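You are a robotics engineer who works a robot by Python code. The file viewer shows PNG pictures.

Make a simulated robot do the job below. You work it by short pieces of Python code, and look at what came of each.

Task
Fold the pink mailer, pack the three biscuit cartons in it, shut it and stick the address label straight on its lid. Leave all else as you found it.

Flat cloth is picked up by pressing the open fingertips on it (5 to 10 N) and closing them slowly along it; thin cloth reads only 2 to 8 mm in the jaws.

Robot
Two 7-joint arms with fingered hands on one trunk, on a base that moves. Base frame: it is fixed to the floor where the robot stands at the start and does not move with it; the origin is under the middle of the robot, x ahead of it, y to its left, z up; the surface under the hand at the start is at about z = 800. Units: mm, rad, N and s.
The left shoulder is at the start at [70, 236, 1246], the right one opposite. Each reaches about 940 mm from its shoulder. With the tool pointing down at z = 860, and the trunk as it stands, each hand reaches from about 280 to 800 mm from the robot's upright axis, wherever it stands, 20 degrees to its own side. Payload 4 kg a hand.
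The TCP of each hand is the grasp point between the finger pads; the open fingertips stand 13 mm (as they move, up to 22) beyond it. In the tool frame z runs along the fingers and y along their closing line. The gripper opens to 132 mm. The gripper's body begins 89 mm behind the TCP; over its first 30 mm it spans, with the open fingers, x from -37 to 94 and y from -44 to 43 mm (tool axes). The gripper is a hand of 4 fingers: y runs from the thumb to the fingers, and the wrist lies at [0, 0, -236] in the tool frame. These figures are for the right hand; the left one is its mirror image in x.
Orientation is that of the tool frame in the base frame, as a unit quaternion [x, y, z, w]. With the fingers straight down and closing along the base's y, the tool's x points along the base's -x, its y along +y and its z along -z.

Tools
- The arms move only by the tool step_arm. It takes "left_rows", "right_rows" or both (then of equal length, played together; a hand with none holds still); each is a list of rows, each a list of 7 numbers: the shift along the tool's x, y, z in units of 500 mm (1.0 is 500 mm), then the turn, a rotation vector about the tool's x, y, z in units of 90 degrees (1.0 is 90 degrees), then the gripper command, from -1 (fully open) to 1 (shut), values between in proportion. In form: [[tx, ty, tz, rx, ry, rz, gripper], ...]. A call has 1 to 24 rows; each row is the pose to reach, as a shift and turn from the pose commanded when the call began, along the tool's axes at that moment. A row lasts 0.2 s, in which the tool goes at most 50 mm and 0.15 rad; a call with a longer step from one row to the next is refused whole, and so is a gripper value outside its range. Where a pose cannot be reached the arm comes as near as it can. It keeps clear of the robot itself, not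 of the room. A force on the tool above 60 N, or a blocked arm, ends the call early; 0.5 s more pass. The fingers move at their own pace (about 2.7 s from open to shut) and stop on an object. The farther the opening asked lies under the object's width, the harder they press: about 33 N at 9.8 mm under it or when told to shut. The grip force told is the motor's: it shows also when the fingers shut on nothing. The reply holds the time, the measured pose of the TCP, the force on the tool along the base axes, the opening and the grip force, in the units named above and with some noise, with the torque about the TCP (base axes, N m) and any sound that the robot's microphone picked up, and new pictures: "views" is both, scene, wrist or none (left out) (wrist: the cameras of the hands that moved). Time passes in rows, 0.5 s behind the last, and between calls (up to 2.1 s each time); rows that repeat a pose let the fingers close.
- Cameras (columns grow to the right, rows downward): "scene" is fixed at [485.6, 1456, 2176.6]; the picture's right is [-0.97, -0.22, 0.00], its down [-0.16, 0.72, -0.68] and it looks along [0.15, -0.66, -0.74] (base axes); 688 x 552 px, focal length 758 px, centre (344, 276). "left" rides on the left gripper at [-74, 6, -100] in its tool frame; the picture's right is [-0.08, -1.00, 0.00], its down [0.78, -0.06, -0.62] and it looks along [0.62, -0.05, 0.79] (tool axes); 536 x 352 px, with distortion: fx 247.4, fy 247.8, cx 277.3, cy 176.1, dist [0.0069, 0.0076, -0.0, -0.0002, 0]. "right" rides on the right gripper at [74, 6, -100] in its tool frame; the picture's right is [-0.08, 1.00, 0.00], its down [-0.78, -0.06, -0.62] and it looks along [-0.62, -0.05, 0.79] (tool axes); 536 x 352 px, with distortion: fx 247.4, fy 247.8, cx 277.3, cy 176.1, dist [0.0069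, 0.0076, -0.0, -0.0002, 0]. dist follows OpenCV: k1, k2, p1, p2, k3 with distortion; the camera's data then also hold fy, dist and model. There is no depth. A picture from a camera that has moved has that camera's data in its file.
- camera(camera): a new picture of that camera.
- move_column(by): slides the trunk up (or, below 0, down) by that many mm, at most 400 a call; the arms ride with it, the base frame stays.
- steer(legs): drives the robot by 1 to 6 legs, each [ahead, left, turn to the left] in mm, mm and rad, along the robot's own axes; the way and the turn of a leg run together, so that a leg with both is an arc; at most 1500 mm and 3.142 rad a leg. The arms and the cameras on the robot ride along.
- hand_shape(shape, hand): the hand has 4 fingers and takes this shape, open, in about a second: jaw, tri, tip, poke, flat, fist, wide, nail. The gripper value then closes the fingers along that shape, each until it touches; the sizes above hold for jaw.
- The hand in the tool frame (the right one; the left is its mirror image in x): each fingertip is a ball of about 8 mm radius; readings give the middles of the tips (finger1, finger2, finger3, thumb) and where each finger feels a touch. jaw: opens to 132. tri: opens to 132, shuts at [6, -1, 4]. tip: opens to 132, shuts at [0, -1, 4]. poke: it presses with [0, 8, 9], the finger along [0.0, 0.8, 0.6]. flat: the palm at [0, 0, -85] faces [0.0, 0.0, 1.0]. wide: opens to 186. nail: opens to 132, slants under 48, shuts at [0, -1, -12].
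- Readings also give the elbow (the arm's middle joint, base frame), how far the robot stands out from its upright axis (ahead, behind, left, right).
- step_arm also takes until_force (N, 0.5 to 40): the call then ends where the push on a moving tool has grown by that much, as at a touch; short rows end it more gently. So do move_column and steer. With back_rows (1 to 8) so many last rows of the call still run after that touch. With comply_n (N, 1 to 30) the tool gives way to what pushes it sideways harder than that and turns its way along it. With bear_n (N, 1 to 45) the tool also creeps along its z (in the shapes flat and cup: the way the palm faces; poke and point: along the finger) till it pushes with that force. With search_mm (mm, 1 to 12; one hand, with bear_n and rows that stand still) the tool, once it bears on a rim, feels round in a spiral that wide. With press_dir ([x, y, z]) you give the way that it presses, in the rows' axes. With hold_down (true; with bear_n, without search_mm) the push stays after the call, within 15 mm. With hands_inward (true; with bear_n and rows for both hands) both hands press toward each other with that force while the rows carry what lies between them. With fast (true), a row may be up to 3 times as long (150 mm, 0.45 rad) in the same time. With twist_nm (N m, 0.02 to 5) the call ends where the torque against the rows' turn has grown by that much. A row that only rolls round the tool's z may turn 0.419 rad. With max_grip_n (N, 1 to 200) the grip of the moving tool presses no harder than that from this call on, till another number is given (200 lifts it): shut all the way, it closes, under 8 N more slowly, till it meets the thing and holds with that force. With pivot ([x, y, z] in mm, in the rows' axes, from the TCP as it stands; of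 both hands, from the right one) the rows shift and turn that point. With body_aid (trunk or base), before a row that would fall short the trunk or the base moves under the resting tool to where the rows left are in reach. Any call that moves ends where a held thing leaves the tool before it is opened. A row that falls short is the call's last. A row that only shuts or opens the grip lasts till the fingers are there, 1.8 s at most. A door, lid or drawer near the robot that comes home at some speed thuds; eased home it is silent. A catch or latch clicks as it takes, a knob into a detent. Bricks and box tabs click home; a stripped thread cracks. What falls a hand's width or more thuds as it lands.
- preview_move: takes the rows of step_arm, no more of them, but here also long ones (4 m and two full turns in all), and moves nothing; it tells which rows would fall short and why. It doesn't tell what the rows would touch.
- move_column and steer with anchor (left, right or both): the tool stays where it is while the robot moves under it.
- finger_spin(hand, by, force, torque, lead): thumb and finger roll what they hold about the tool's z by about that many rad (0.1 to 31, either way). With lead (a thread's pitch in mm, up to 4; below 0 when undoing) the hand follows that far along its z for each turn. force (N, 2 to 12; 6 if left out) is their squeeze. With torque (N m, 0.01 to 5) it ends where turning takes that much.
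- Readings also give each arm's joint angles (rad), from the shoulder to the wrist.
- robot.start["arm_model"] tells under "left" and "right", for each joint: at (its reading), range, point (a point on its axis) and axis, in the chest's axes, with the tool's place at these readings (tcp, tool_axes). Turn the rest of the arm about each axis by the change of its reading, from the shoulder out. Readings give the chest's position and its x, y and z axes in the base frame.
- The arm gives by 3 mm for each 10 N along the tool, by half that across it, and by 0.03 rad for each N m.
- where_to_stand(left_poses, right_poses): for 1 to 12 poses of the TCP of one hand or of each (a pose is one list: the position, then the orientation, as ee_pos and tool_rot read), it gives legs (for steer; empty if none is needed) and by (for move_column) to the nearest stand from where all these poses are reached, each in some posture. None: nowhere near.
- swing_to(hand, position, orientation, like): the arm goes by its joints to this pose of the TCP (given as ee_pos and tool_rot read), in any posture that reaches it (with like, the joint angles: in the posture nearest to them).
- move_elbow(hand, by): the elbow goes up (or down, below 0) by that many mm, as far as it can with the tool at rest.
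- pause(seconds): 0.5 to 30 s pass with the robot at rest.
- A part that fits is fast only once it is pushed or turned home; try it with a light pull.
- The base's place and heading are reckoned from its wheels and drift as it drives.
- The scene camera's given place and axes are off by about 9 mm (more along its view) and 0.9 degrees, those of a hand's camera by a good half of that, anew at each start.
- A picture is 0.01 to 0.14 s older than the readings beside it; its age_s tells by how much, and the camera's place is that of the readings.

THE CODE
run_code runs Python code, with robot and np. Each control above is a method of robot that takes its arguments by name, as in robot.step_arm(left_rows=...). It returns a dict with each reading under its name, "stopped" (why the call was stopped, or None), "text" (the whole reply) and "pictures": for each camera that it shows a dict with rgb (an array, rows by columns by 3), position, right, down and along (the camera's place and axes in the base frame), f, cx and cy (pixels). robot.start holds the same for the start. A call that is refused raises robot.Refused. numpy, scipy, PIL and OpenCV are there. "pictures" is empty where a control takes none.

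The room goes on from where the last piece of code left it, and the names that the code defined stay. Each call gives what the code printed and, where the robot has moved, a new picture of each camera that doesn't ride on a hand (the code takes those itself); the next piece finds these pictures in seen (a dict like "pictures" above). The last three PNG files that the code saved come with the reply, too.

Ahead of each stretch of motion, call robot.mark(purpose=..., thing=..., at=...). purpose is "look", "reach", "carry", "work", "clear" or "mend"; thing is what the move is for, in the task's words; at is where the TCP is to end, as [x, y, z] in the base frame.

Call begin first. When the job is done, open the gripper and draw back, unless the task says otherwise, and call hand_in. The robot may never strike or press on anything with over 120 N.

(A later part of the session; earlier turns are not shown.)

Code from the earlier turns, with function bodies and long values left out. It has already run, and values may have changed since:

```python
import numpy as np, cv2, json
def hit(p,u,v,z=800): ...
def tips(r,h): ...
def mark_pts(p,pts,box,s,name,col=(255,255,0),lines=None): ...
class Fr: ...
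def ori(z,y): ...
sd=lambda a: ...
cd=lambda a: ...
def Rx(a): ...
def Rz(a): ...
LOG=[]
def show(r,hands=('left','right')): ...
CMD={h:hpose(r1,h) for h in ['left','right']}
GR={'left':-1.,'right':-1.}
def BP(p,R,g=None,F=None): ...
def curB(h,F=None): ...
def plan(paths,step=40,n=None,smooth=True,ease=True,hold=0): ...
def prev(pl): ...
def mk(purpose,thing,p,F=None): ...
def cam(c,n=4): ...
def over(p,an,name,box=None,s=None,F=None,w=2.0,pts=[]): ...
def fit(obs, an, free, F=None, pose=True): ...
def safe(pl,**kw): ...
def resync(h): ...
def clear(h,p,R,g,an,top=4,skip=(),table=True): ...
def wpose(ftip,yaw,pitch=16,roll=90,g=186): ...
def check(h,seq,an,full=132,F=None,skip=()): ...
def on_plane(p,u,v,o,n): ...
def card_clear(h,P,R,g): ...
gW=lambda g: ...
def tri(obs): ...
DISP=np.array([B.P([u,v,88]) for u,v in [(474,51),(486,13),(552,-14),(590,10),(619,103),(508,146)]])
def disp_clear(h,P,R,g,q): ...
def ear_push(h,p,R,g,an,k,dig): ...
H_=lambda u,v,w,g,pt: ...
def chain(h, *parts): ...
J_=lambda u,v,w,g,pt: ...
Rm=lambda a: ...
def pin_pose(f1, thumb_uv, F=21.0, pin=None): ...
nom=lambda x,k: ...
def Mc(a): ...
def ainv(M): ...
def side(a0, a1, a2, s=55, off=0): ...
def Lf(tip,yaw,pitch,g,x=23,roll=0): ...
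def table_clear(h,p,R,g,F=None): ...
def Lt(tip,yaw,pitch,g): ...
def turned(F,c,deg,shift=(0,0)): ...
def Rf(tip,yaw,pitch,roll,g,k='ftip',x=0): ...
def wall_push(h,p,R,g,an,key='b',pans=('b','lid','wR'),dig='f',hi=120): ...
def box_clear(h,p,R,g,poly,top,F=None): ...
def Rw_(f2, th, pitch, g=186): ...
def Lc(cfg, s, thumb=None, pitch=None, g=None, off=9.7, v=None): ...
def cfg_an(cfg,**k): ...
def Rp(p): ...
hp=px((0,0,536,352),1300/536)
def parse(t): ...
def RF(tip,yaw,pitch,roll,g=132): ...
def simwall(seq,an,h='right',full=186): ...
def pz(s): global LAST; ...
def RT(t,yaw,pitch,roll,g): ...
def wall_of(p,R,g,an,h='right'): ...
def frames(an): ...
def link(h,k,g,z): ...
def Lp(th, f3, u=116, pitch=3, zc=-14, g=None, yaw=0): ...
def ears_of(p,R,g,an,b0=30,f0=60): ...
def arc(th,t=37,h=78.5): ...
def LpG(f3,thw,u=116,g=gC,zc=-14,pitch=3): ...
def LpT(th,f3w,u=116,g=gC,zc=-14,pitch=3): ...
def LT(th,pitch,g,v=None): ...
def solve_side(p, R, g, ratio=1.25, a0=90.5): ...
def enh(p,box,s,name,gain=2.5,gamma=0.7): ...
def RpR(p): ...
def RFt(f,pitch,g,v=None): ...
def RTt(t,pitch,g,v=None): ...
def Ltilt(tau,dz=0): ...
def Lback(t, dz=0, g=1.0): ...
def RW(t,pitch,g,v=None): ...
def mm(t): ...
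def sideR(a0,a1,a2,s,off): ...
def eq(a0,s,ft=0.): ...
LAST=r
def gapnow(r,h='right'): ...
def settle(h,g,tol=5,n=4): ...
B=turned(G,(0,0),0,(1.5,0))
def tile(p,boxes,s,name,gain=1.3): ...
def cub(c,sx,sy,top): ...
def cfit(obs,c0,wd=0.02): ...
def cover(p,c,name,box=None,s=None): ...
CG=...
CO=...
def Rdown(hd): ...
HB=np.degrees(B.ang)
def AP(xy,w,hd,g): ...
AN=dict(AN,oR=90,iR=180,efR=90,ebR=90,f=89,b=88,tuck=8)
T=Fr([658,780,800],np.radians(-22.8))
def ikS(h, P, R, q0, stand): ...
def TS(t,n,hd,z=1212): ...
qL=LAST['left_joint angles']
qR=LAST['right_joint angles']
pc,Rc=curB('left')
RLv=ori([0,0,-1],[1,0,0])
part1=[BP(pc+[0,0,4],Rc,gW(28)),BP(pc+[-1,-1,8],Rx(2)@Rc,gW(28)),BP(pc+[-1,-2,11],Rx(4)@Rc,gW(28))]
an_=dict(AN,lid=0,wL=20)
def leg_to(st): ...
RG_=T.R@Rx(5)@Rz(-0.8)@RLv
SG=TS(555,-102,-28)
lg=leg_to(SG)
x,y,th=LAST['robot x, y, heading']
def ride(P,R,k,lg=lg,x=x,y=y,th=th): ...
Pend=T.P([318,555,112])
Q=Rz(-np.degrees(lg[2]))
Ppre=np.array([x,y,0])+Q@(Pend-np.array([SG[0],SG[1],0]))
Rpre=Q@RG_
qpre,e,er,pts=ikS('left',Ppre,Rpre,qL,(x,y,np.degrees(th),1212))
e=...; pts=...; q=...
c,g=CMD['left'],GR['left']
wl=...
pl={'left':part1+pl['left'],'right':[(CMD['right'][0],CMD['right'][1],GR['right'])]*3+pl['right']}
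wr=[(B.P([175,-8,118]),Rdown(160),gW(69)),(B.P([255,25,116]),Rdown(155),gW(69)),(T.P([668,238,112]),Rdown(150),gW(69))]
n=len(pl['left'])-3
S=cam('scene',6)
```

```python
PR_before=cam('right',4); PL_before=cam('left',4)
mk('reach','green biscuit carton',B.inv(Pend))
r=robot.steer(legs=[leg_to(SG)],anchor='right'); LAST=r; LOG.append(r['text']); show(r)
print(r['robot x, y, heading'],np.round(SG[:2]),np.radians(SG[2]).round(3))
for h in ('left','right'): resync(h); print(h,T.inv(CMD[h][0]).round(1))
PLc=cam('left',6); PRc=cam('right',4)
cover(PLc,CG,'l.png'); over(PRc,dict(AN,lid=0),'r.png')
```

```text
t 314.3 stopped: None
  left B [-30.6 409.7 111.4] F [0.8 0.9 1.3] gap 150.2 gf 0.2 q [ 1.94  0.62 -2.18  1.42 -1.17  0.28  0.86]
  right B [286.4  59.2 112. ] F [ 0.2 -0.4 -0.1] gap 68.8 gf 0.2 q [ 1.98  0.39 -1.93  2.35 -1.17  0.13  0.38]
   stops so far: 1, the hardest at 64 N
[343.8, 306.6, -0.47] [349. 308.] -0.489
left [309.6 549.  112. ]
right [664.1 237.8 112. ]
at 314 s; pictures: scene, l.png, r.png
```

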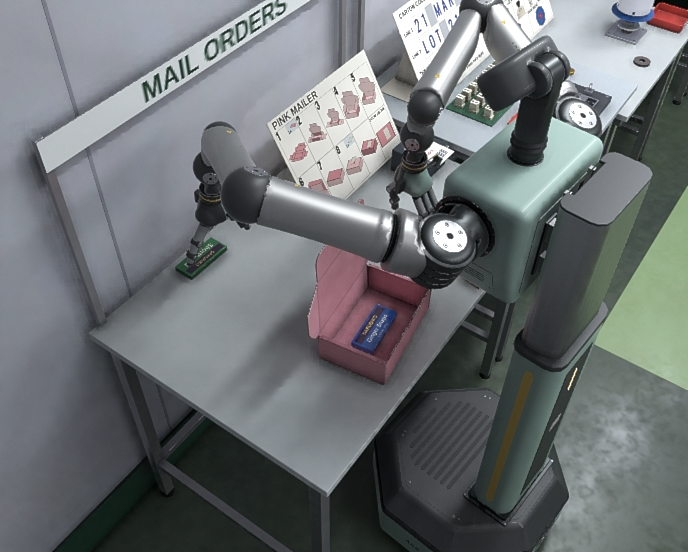

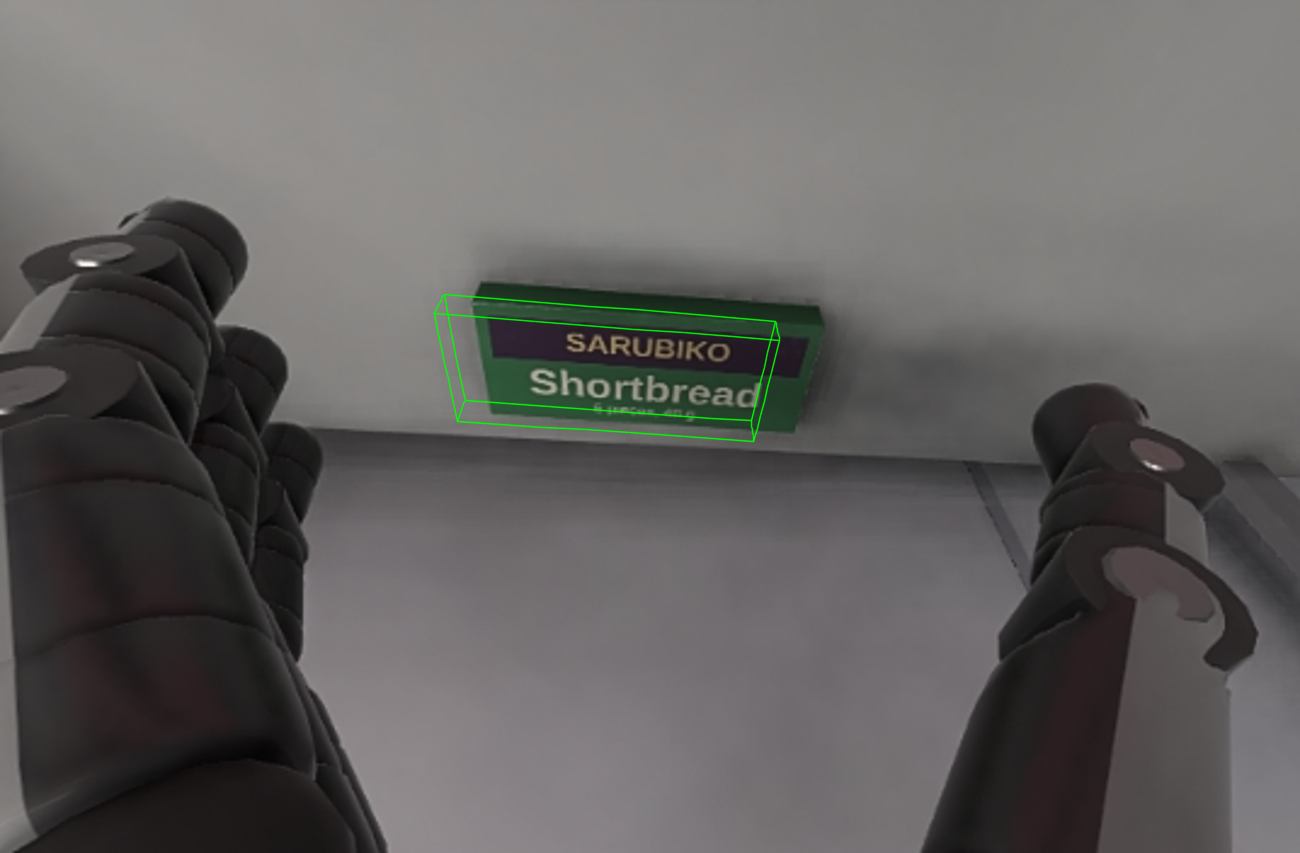

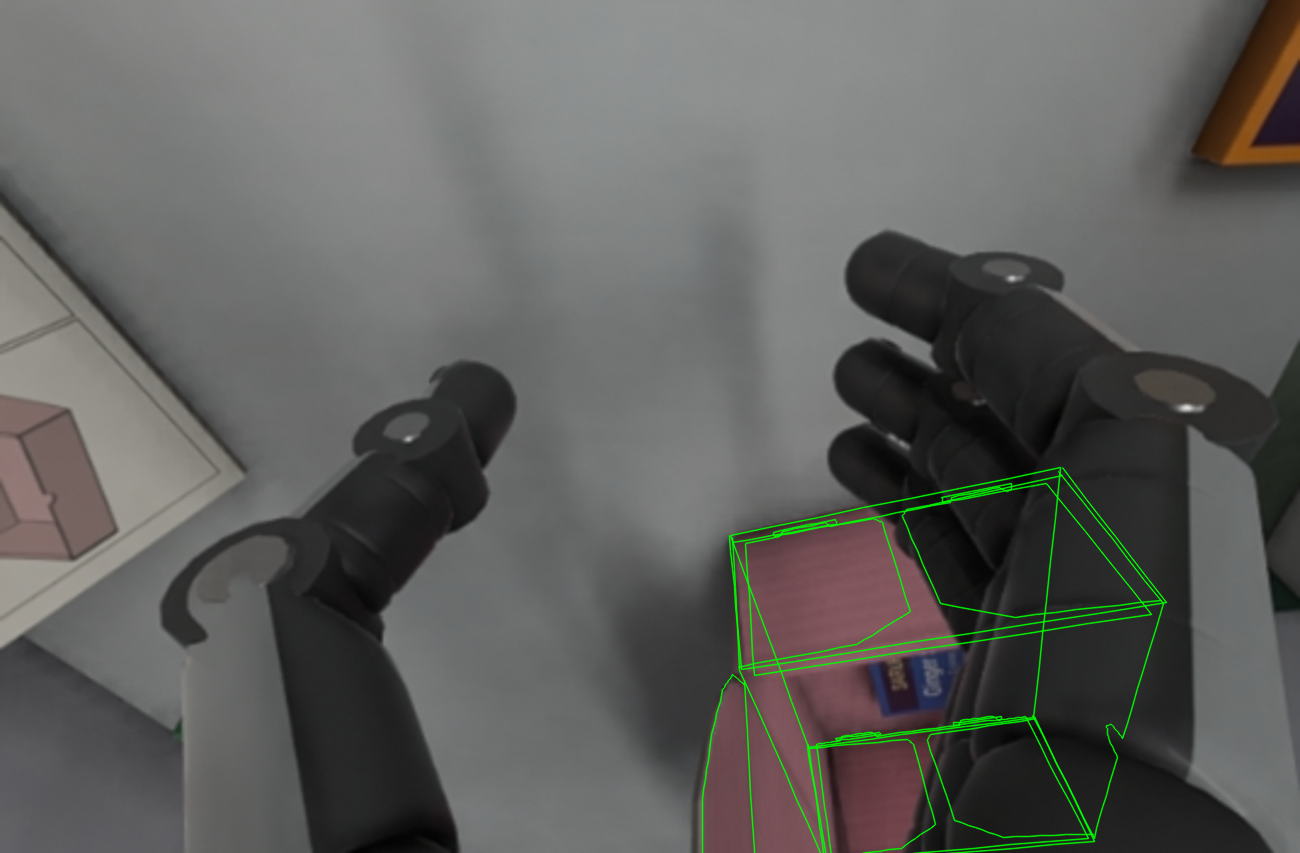

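```python
CG2=cfit([(PLc,(1,-1,1),hp(473,305)),(PLc,(-1,-1,1),hp(824,324)),(PLc,(-1,1,1),hp(794,433)),(PLc,(1,1,1),hp(490,414)),(PLc,(1,-1,0),hp(480,282)),(PLc,(-1,-1,0),hp(820,306))],[*CG[:3],128,53.5,13.9],wd=0.5)
print(T.inv([*CG2[:2],800]).round(1),'edge',[T.inv(hit(PLc,*hp(*q))).round() for q in ((320,428),(965,461))])
FG=Fr([CG2[0],CG2[1],800],np.radians(CG2[2]+90))
RGc=Rx(4)@RLv
def GP(w,g,v=-1,u=0.5): return (FG.P([u,v,w]),FG.R@RGc,gW(g))
pl=plan({'left':[GP(62,150,-10),GP(30,150),GP(16,150)]},step=32)
print([table_clear('left',*[B.inv(p),B.R.T@R],g_) for (p,R,_),g_ in ((GP(16,150),150),(GP(16,128),128))])
mk('reach','green biscuit carton',B.inv(GP(16,0)[0]))
r=safe(pl)
print(FG.inv(tips(r,'left')).round(1))
PLc=cam('left',4); cover(PLc,CG2,'l.png')
```

```text
[1107.   251.5 -112.6  129.4   54.1   14.3] res [-0.6 -0.8  0.4  0.9  0.  -0.6  0.7  0.2  0.4  0.3 -0.7 -0.2]
[313.2 618.7   0. ] edge [array([463., 674.,   0.]), array([156., 672.,   0.])]
[(6.8, 'f1tip'), (1.1, 'f1tip')]
t 316.3 stopped: None
  left B [-18.2 476.   15.4] F [ 0.6 -0.6  0.1] gap 150.2 gf 0.0 q [ 1.64  0.38 -2.18  0.86 -1.08  0.38  0.65]
  right B [286.7  59.  111.9] F [0.5 0.3 0.4] gap 68.8 gf 0.0 q [ 1.98  0.39 -1.94  2.35 -1.17  0.12  0.38]
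   left joints allow a turn about the tool's z of: [3.84, -2.793] | stops so far: 1, the hardest at 64 N
   err left [-0.1 -0.4 -0.6] [ 0.2  0.  -0.1]
[[ 83.5 -24.6  13.4]
 [ 83.   -1.4  15.5]
 [ 83.6  21.1  16.9]
 [-84.3  -2.2  17.4]]
at 316 s; pictures: scene, l.png
```

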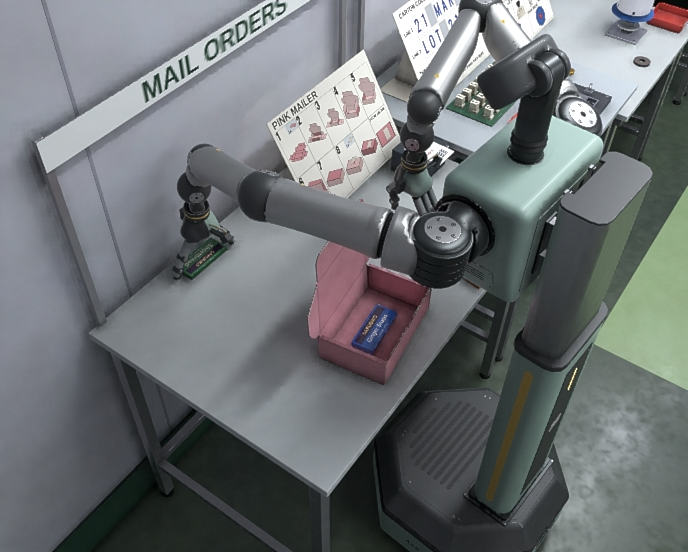

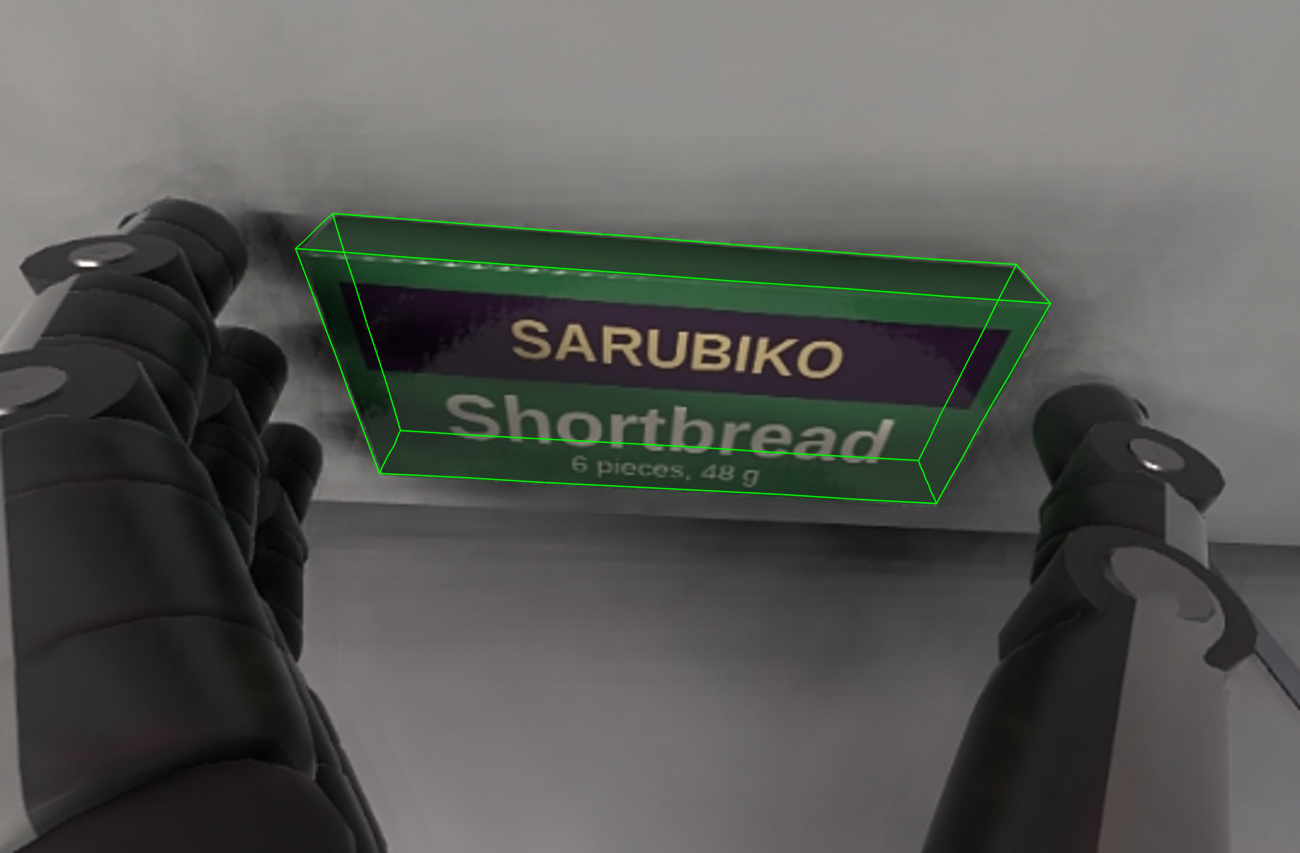

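```python
r=safe({'left':[GP(16,0)]},max_grip_n=12)
print(FG.inv(tips(r,'left')).round(1))
pF=B.P([30,-545,0]); SF=(pF[0],pF[1],HB,1212); lg=leg_to(SF); print(np.round(lg,2))
x,y,th=LAST['robot x, y, heading']
def back(Pend,Rend): Q=Rz(-np.degrees(lg[2])); return np.array([x,y,0])+Q@(Pend-np.array([SF[0],SF[1],0])),Q@Rend
PLpre,RLpre=back(B.P([-335,15,118]),B.R@RGc)
PRpre,RRpre=back(np.array([CO[0],CO[1],930.]),Rdown(CO[2]+270))
print(T.inv(PLpre).round(),T.inv(PRpre).round())
an_=dict(AN,lid=0,wL=17)
qL=LAST['left_joint angles']; qR=LAST['right_joint angles']
for h,P0,R0,q0,g in (('left',PLpre,RLpre,qL,128),('right',PRpre,RRpre,qR,80)):
    q,e,er,pts=ikS(h,P0,R0,q0,(x,y,np.degrees(th),1212)); print(h,q.round(2),round(e,1))
    for k in np.linspace(0,1,7):
        P_,R_=ride(P0,R0,k,lg,x,y,th); print('  ',T.inv(P_).round(),clear(h,B.inv(P_),B.R.T@R_,g,an_,1,table=False),'elbow',T.inv(ride(pts[3],np.eye(3),k,lg,x,y,th)[0]).round())
print(box_clear('right',B.inv(PRpre),B.R.T@RRpre,80,DISP,88),card_clear('right',PRpre,RRpre,80))
pl=plan({'left':[(GP(45,0,-8)[0],GP(45,0)[1],1.),(PLpre,RLpre,1.)],'right':[(T.P([760,245,128]),Rdown(143),gW(80)),(PRpre,RRpre,gW(80))]},step=38)
_=prev(pl)
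```

```text
t 317.8 stopped: None
  left B [-18.4 475.8  15.1] F [-1.3 -0.2 -0.2] gap 125.4 gf 12.0 q [ 1.64  0.38 -2.18  0.86 -1.08  0.38  0.65]
  right B [286.6  59.  111.9] F [-0.8  0.6 -0.2] gap 68.8 gf 0.2 q [ 1.98  0.39 -1.94  2.35 -1.17  0.12  0.38]
   left_mean force: [-0.01, -0.05, 0.06] | left_touch: [[-23.8, 62.5, 2.1], [0.3, 61.4, 3.2], [23.1, 61.9, 3.4], [0.2, -67.9, 0.7]] | right_mean force: [-0.1, -0.05, -0.03] | left joints allow a turn about the tool's z of: [3.84, -2.793] | stops so far: 1, the hardest at 64 N
   err left [-0.3 -0.6 -0.9] [ 0.2  0.  -0.1]
[[ 68.7 -24.3   8.8]
 [ 69.1  -1.4  10.5]
 [ 69.3  22.1  11.7]
 [-75.7  -1.   12.2]]
[-2.8386e+02  8.5580e+01  1.9000e-01]
[234. 479. 118.] [867. 262. 130.]
left [ 1.99  0.89 -2.16  1.64 -1.25  0.2   0.71] 0.0
   [234. 479. 118.] [(153.6, 'lid', 'cam')] elbow [ 91. 218. 495.]
   [199. 422. 118.] [(110.1, 'wL', 'cam')] elbow [ 64. 157. 495.]
   [166. 364. 118.] [(71.5, 'wL', 'cam')] elbow [ 40.  95. 495.]
   [135. 305. 118.] [(50.2, 'wL', 'cam')] elbow [ 17.  32. 495.]
   [105. 245. 118.] [(35.6, 'wL', 'f1dip')] elbow [ -4. -31. 495.]
   [ 78. 184. 118.] [(49.2, 'wL', 'f2dip')] elbow [-23. -95. 495.]
   [ 52. 123. 118.] [(85.7, 'wL', 'f3dip')] elbow [ -40. -160.  495.]
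right [ 2.16  1.01 -2.18  2.31 -1.3   0.16 -0.03] 0.0
   [867. 262. 130.] [(261.2, 'wR', 'box')] elbow [1092.  102.  512.]
   [839. 225. 130.] [(231.4, 'wR', 'box')] elbow [1068.   72.  512.]
   [811. 187. 130.] [(209.6, 'wR', 'box')] elbow [1046.   42.  512.]
   [785. 148. 130.] [(198.1, 'wR', 'box')] elbow [1024.   11.  512.]
   [760. 109. 130.] [(198.7, 'wR', 'box')] elbow [1003.  -21.  512.]
   [736.  69. 130.] [(190.3, 'oR', 'f3tip')] elbow [983. -54. 512.]
   [714.  28. 130.] [(187.7, 'oR', 'f3tip')] elbow [965. -87. 512.]
29 188
PREVIEW every row is in reach
left fingertips at the last pose, as now bent (base frame): [[957.0, 327.0, 911.0], [978.0, 317.0, 913.0], [998.0, 306.0, 915.0], [1043.0, 446.0, 915.0]]
right fingertips at the last pose, as now bent (base frame): [[517.0, -108.0, 925.0], [534.0, -91.0, 925.0], [550.0, -75.0, 925.0], [595.0, -152.0, 926.0]]
at 318 s; pictures: scene
```

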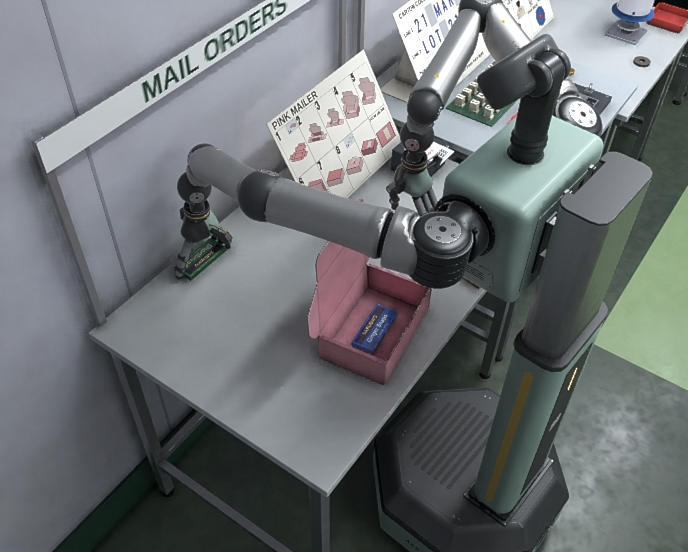

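```python
mk('carry','green biscuit carton',[3,2,33])
r=safe(pl)
PLc=cam('left',3); PR_lab=cam('right',6); S=cam('scene',4)
enh(PR_lab,(0,0,536,352),2.4,'r.png',gain=1.2,gamma=0.9); enh(PLc,(0,0,536,352),2.0,'l.png',gain=1.2,gamma=0.9)
ring=np.array([[SF[0]+330*cd(a),SF[1]+330*sd(a),0] for a in range(0,361,15)])
mark_pts(S,[],(300,250,688,552),3,'s.png',col=(0,255,0),lines=[ring,ring+[0,0,250]])
```

```text
t 319.7 stopped: None
  left B [-113.   346.4  118.4] F [-0.5 -1.  -1.3] gap 124.7 gf 12.7 q [ 2.    0.92 -2.14  1.68 -1.27  0.18  0.73]
  right B [490.   60.2 130.3] F [-0.2 -0.6 -0.1] gap 78.2 gf 0.1 q [ 2.13  1.05 -2.11  2.34 -1.35  0.16 -0.03]
   left_touch: [[-23.2, 62.4, 3.6], [0.0, 61.7, 4.0], [22.4, 62.2, 4.9], [-0.8, -66.4, 1.1]] | left joints allow a turn about the tool's z of: [3.84, -2.269] | right joints allow a turn about the tool's z of: [2.967, -2.967] | stops so far: 1, the hardest at 64 N
   err left [-0.1 -1.   0.4] [0.  0.1 0.2]
   err right [-0.8  0.8  0.3] [ 0.   0.2 -0. ]
at 320 s; pictures: scene, r.png, l.png, s.png
```

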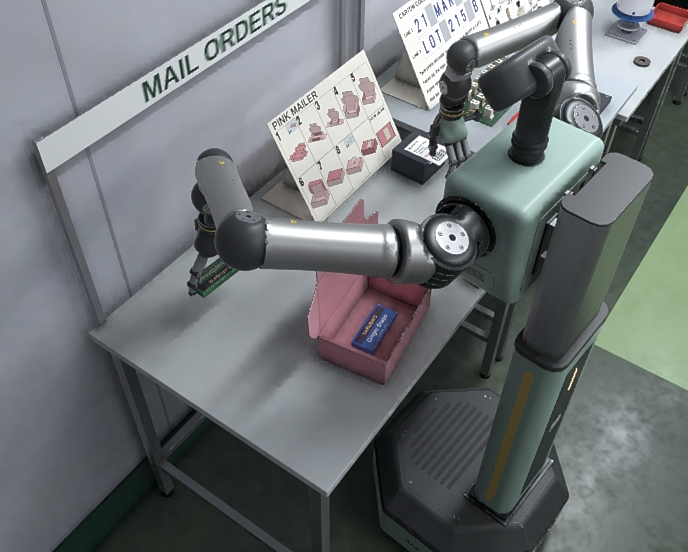

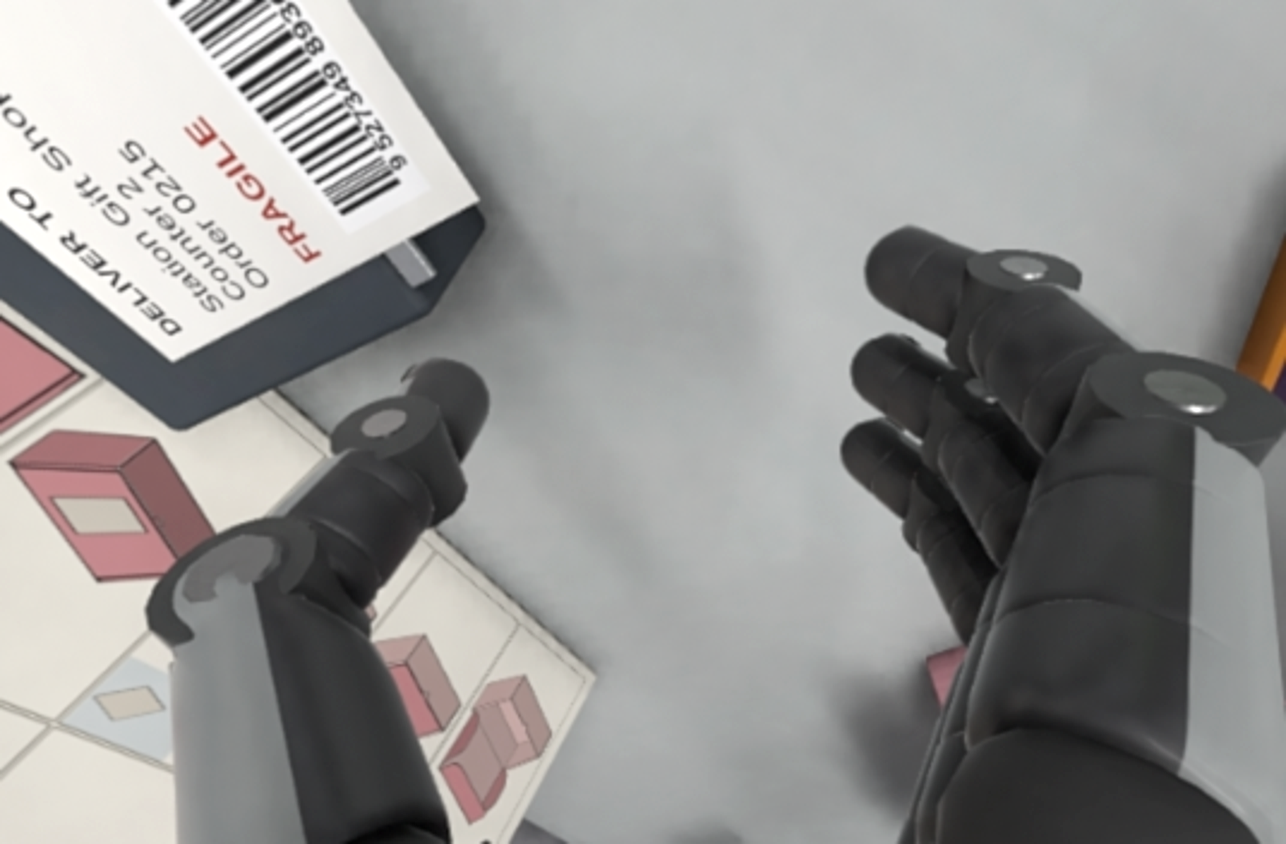

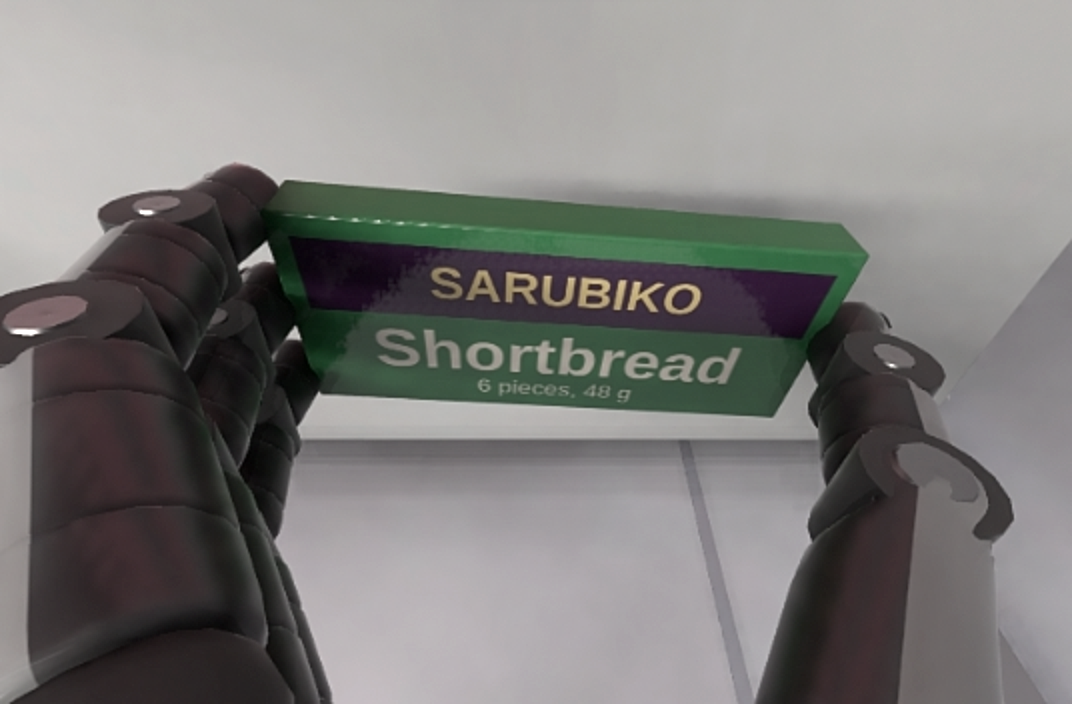

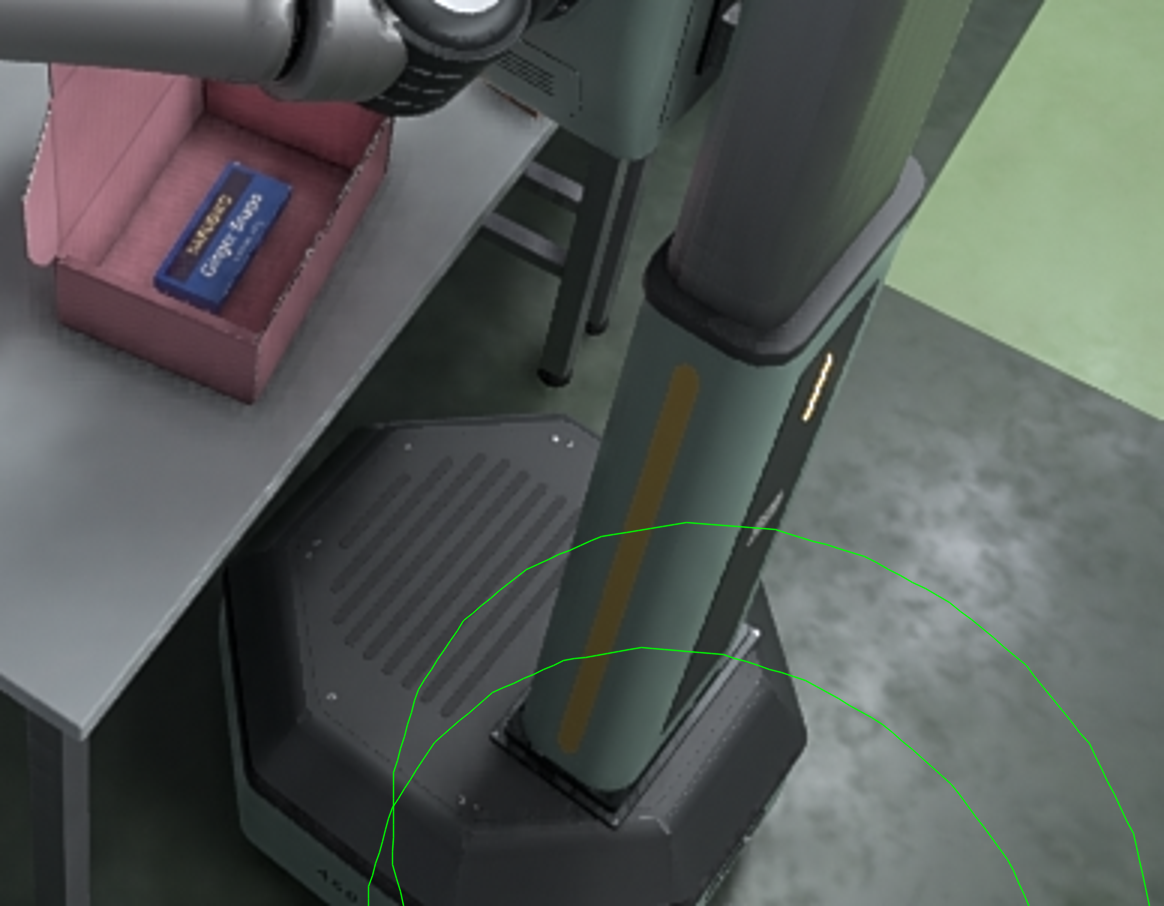

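```python
mk('carry','green biscuit carton',[-335,15,118])
r=robot.steer(legs=[leg_to(SF)]); LAST=r; LOG.append(r['text']); show(r)
print(r['robot x, y, heading'],np.round(SF[:2]),np.radians(SF[2]).round(3))
for h in ('left','right'): resync(h); print(h,B.inv(CMD[h][0]).round(1))
PLc=cam('left',6); PRc=cam('right',6); S=cam('scene',8)
cover(PRc,CO,'r.png'); over(PLc,an_,'l.png'); over(S,an_,'s.png',box=(280,180,470,400),s=5)
```

```text
t 322.4 stopped: None
  left B [-328.5   18.1  116.9] F [-0.1 -0.3 -1.3] gap 125.3 gf 12.4 q [ 2.    0.92 -2.14  1.68 -1.27  0.18  0.72]
  right B [ 317.2 -156.7  129.6] F [-0.3  0.2 -0.3] gap 78.2 gf 0.1 q [ 2.13  1.04 -2.11  2.34 -1.35  0.16 -0.03]
   left_touch: [[-22.8, 61.9, 2.6], [-0.3, 62.7, 2.3], [22.9, 62.3, 4.0], [-0.7, -67.3, 1.4]] | stops so far: 1, the hardest at 64 N
[112.0, 490.9, -0.293] [112. 490.] -0.283
left [-328.5   17.7  117.8]
right [ 317.  -157.4  130. ]
at 322 s; pictures: scene, r.png, l.png, s.png
```

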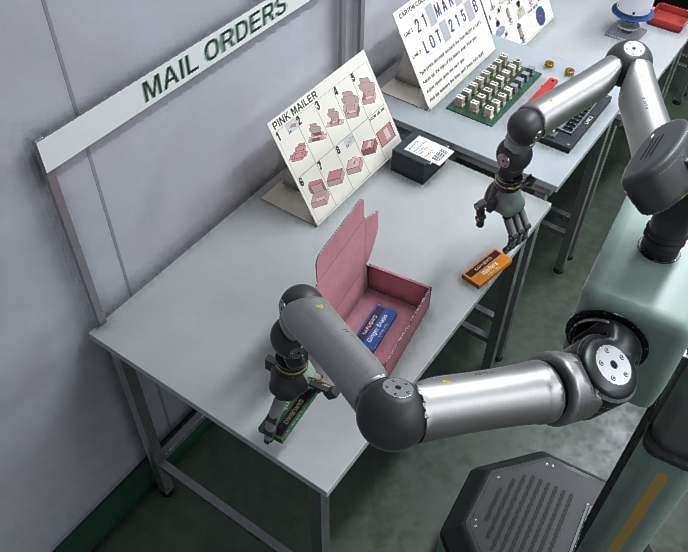

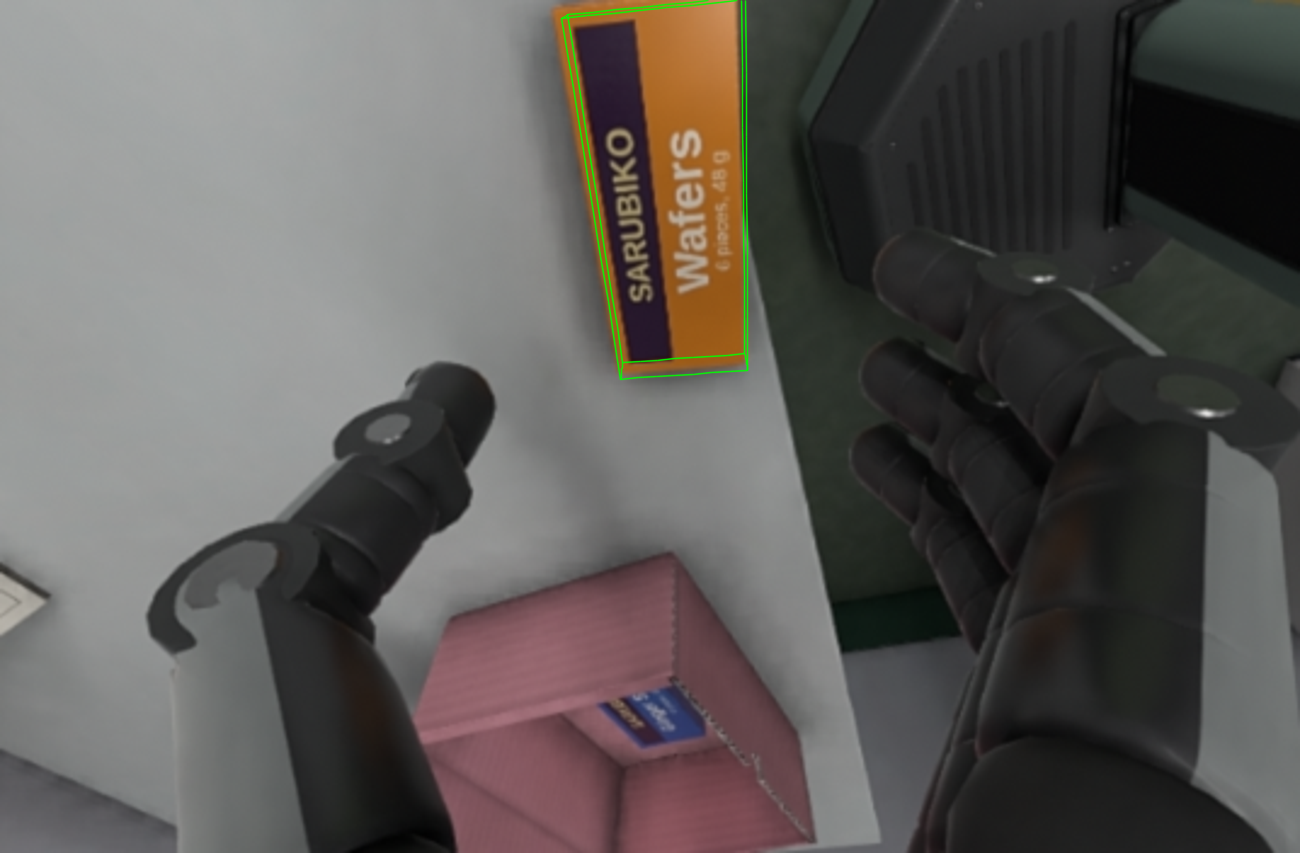

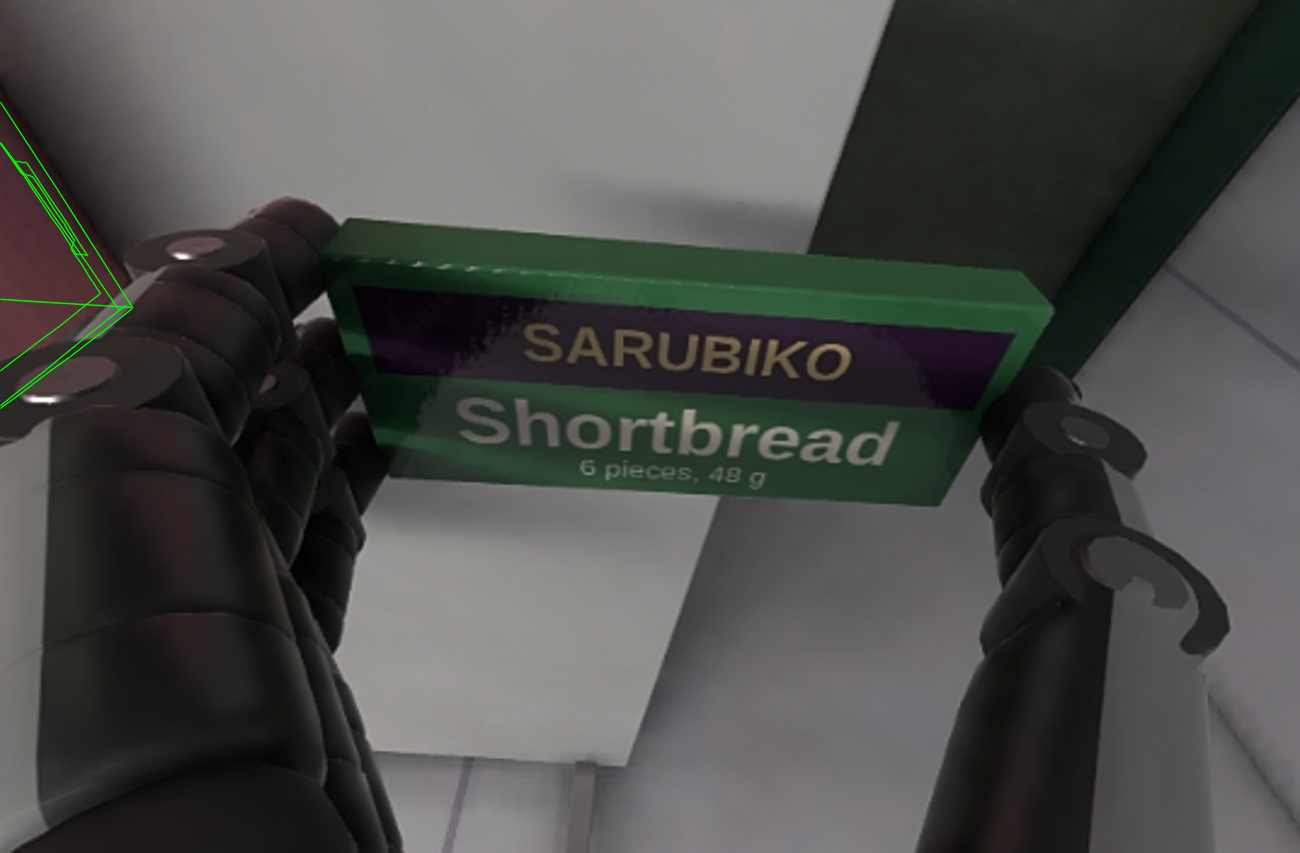

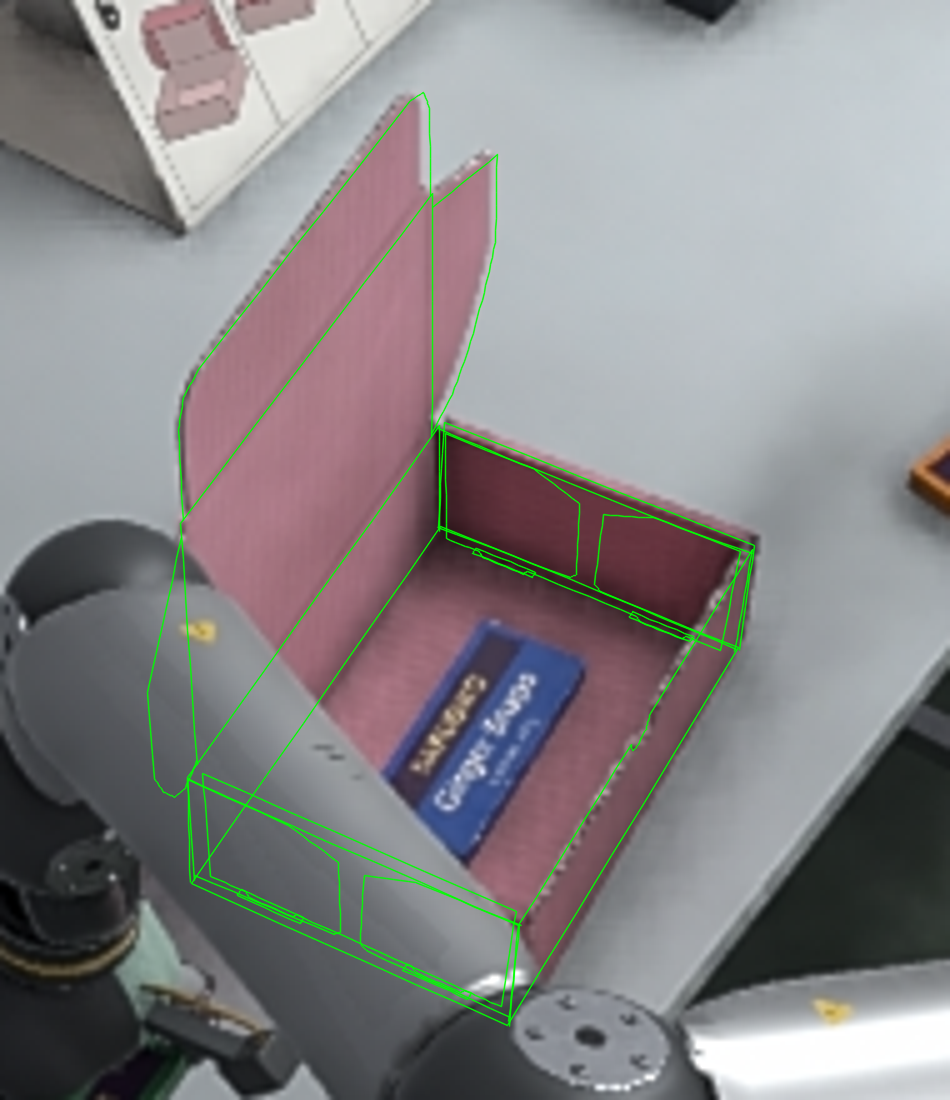

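```python
B_old=B
obs=[(PRc,'oR',(122.3,-80,0),hp(672,551)),(PRc,'oR',(122.3,80,0),hp(450,617)),(PRc,'oR',(197,-80,0),hp(672,680)),(PRc,'oL',(-122.3,-80,0),hp(800,740)),(PRc,'oL',(-197,-80,0),hp(813,843))]
G,_=fit(obs,an_,[]); B=G; HB=np.degrees(B.ang)
CO2=cfit([(PRc,(1,1,1),hp(553,8)),(PRc,(-1,1,1),hp(621,374)),(PRc,(-1,-1,1),hp(747,366))],[*CO[:3],128.5,53.5,13.9],wd=1)
ho=CO2[2]+270
wl=[BP([-235,-18,120],RGc,1.),BP([-70,-8,120],RGc,1.),BP([-3,1,98],RGc,1.),BP([2,1,50],RGc,1.)]
wr=[AP(CO2[:2],70,ho,80),AP(CO2[:2],15.3,ho,80)]
pl=plan({'left':wl,'right':wr},step=38)
print(check('left',[(p,R,gW(126)) for p,R,g in pl['left']],an_,186)[:3])
mk('carry','green biscuit carton',[2,1,33])
r=safe(pl)
PLc=cam('left',4); PRc=cam('right',4)
cover(PRc,CO2,'r.png'); over(PLc,an_,'l.png')
```

```text
res [ 0.5  1.2 -1.1  1.6  0.6 -2.  -1.1 -1.1  0.8  1. ]
shift [ 4.6 -4.9  0. ] turn 1.59 {}
[ 406.2  108.1 -123.   128.9   53.7   14.2] res [ 0.2  0.2 -0.1  0.3 -0.3 -0.8]
[(8, 26.7, 'iL', 'thtip'), (11, 27.8, 'lid', 'box'), (10, 28.4, 'lid', 'box')]
t 325.8 stopped: None
  left B [ 0.6  2.7 50.8] F [-1.2  0.2 -0.8] gap 125.4 gf 12.3 q [ 1.79  0.2  -2.02  1.61 -1.14  0.13  1.45]
  right B [ 306.  -158.2   15.2] F [-0.3  0.3 -0.1] gap 78.2 gf 0.0 q [ 1.81  1.   -2.17  2.22 -1.18 -0.12 -0.12]
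   left_touch: [[-23.2, 62.2, 3.7], [-0.3, 62.1, 3.8], [22.0, 61.8, 3.9], [0.5, -67.1, 1.6]] | left joints allow a turn about the tool's z of: [4.712, -1.571] | right joints allow a turn about the tool's z of: [3.142, -2.793] | stops so far: 1, the hardest at 64 N
   err left [-1.4  1.7  0.8] [-0.1 -0.1  0.1]
   err right [ 0.   0.8 -0.1] [-0.2  0.1 -0.4]
at 326 s; pictures: scene, r.png, l.png
```

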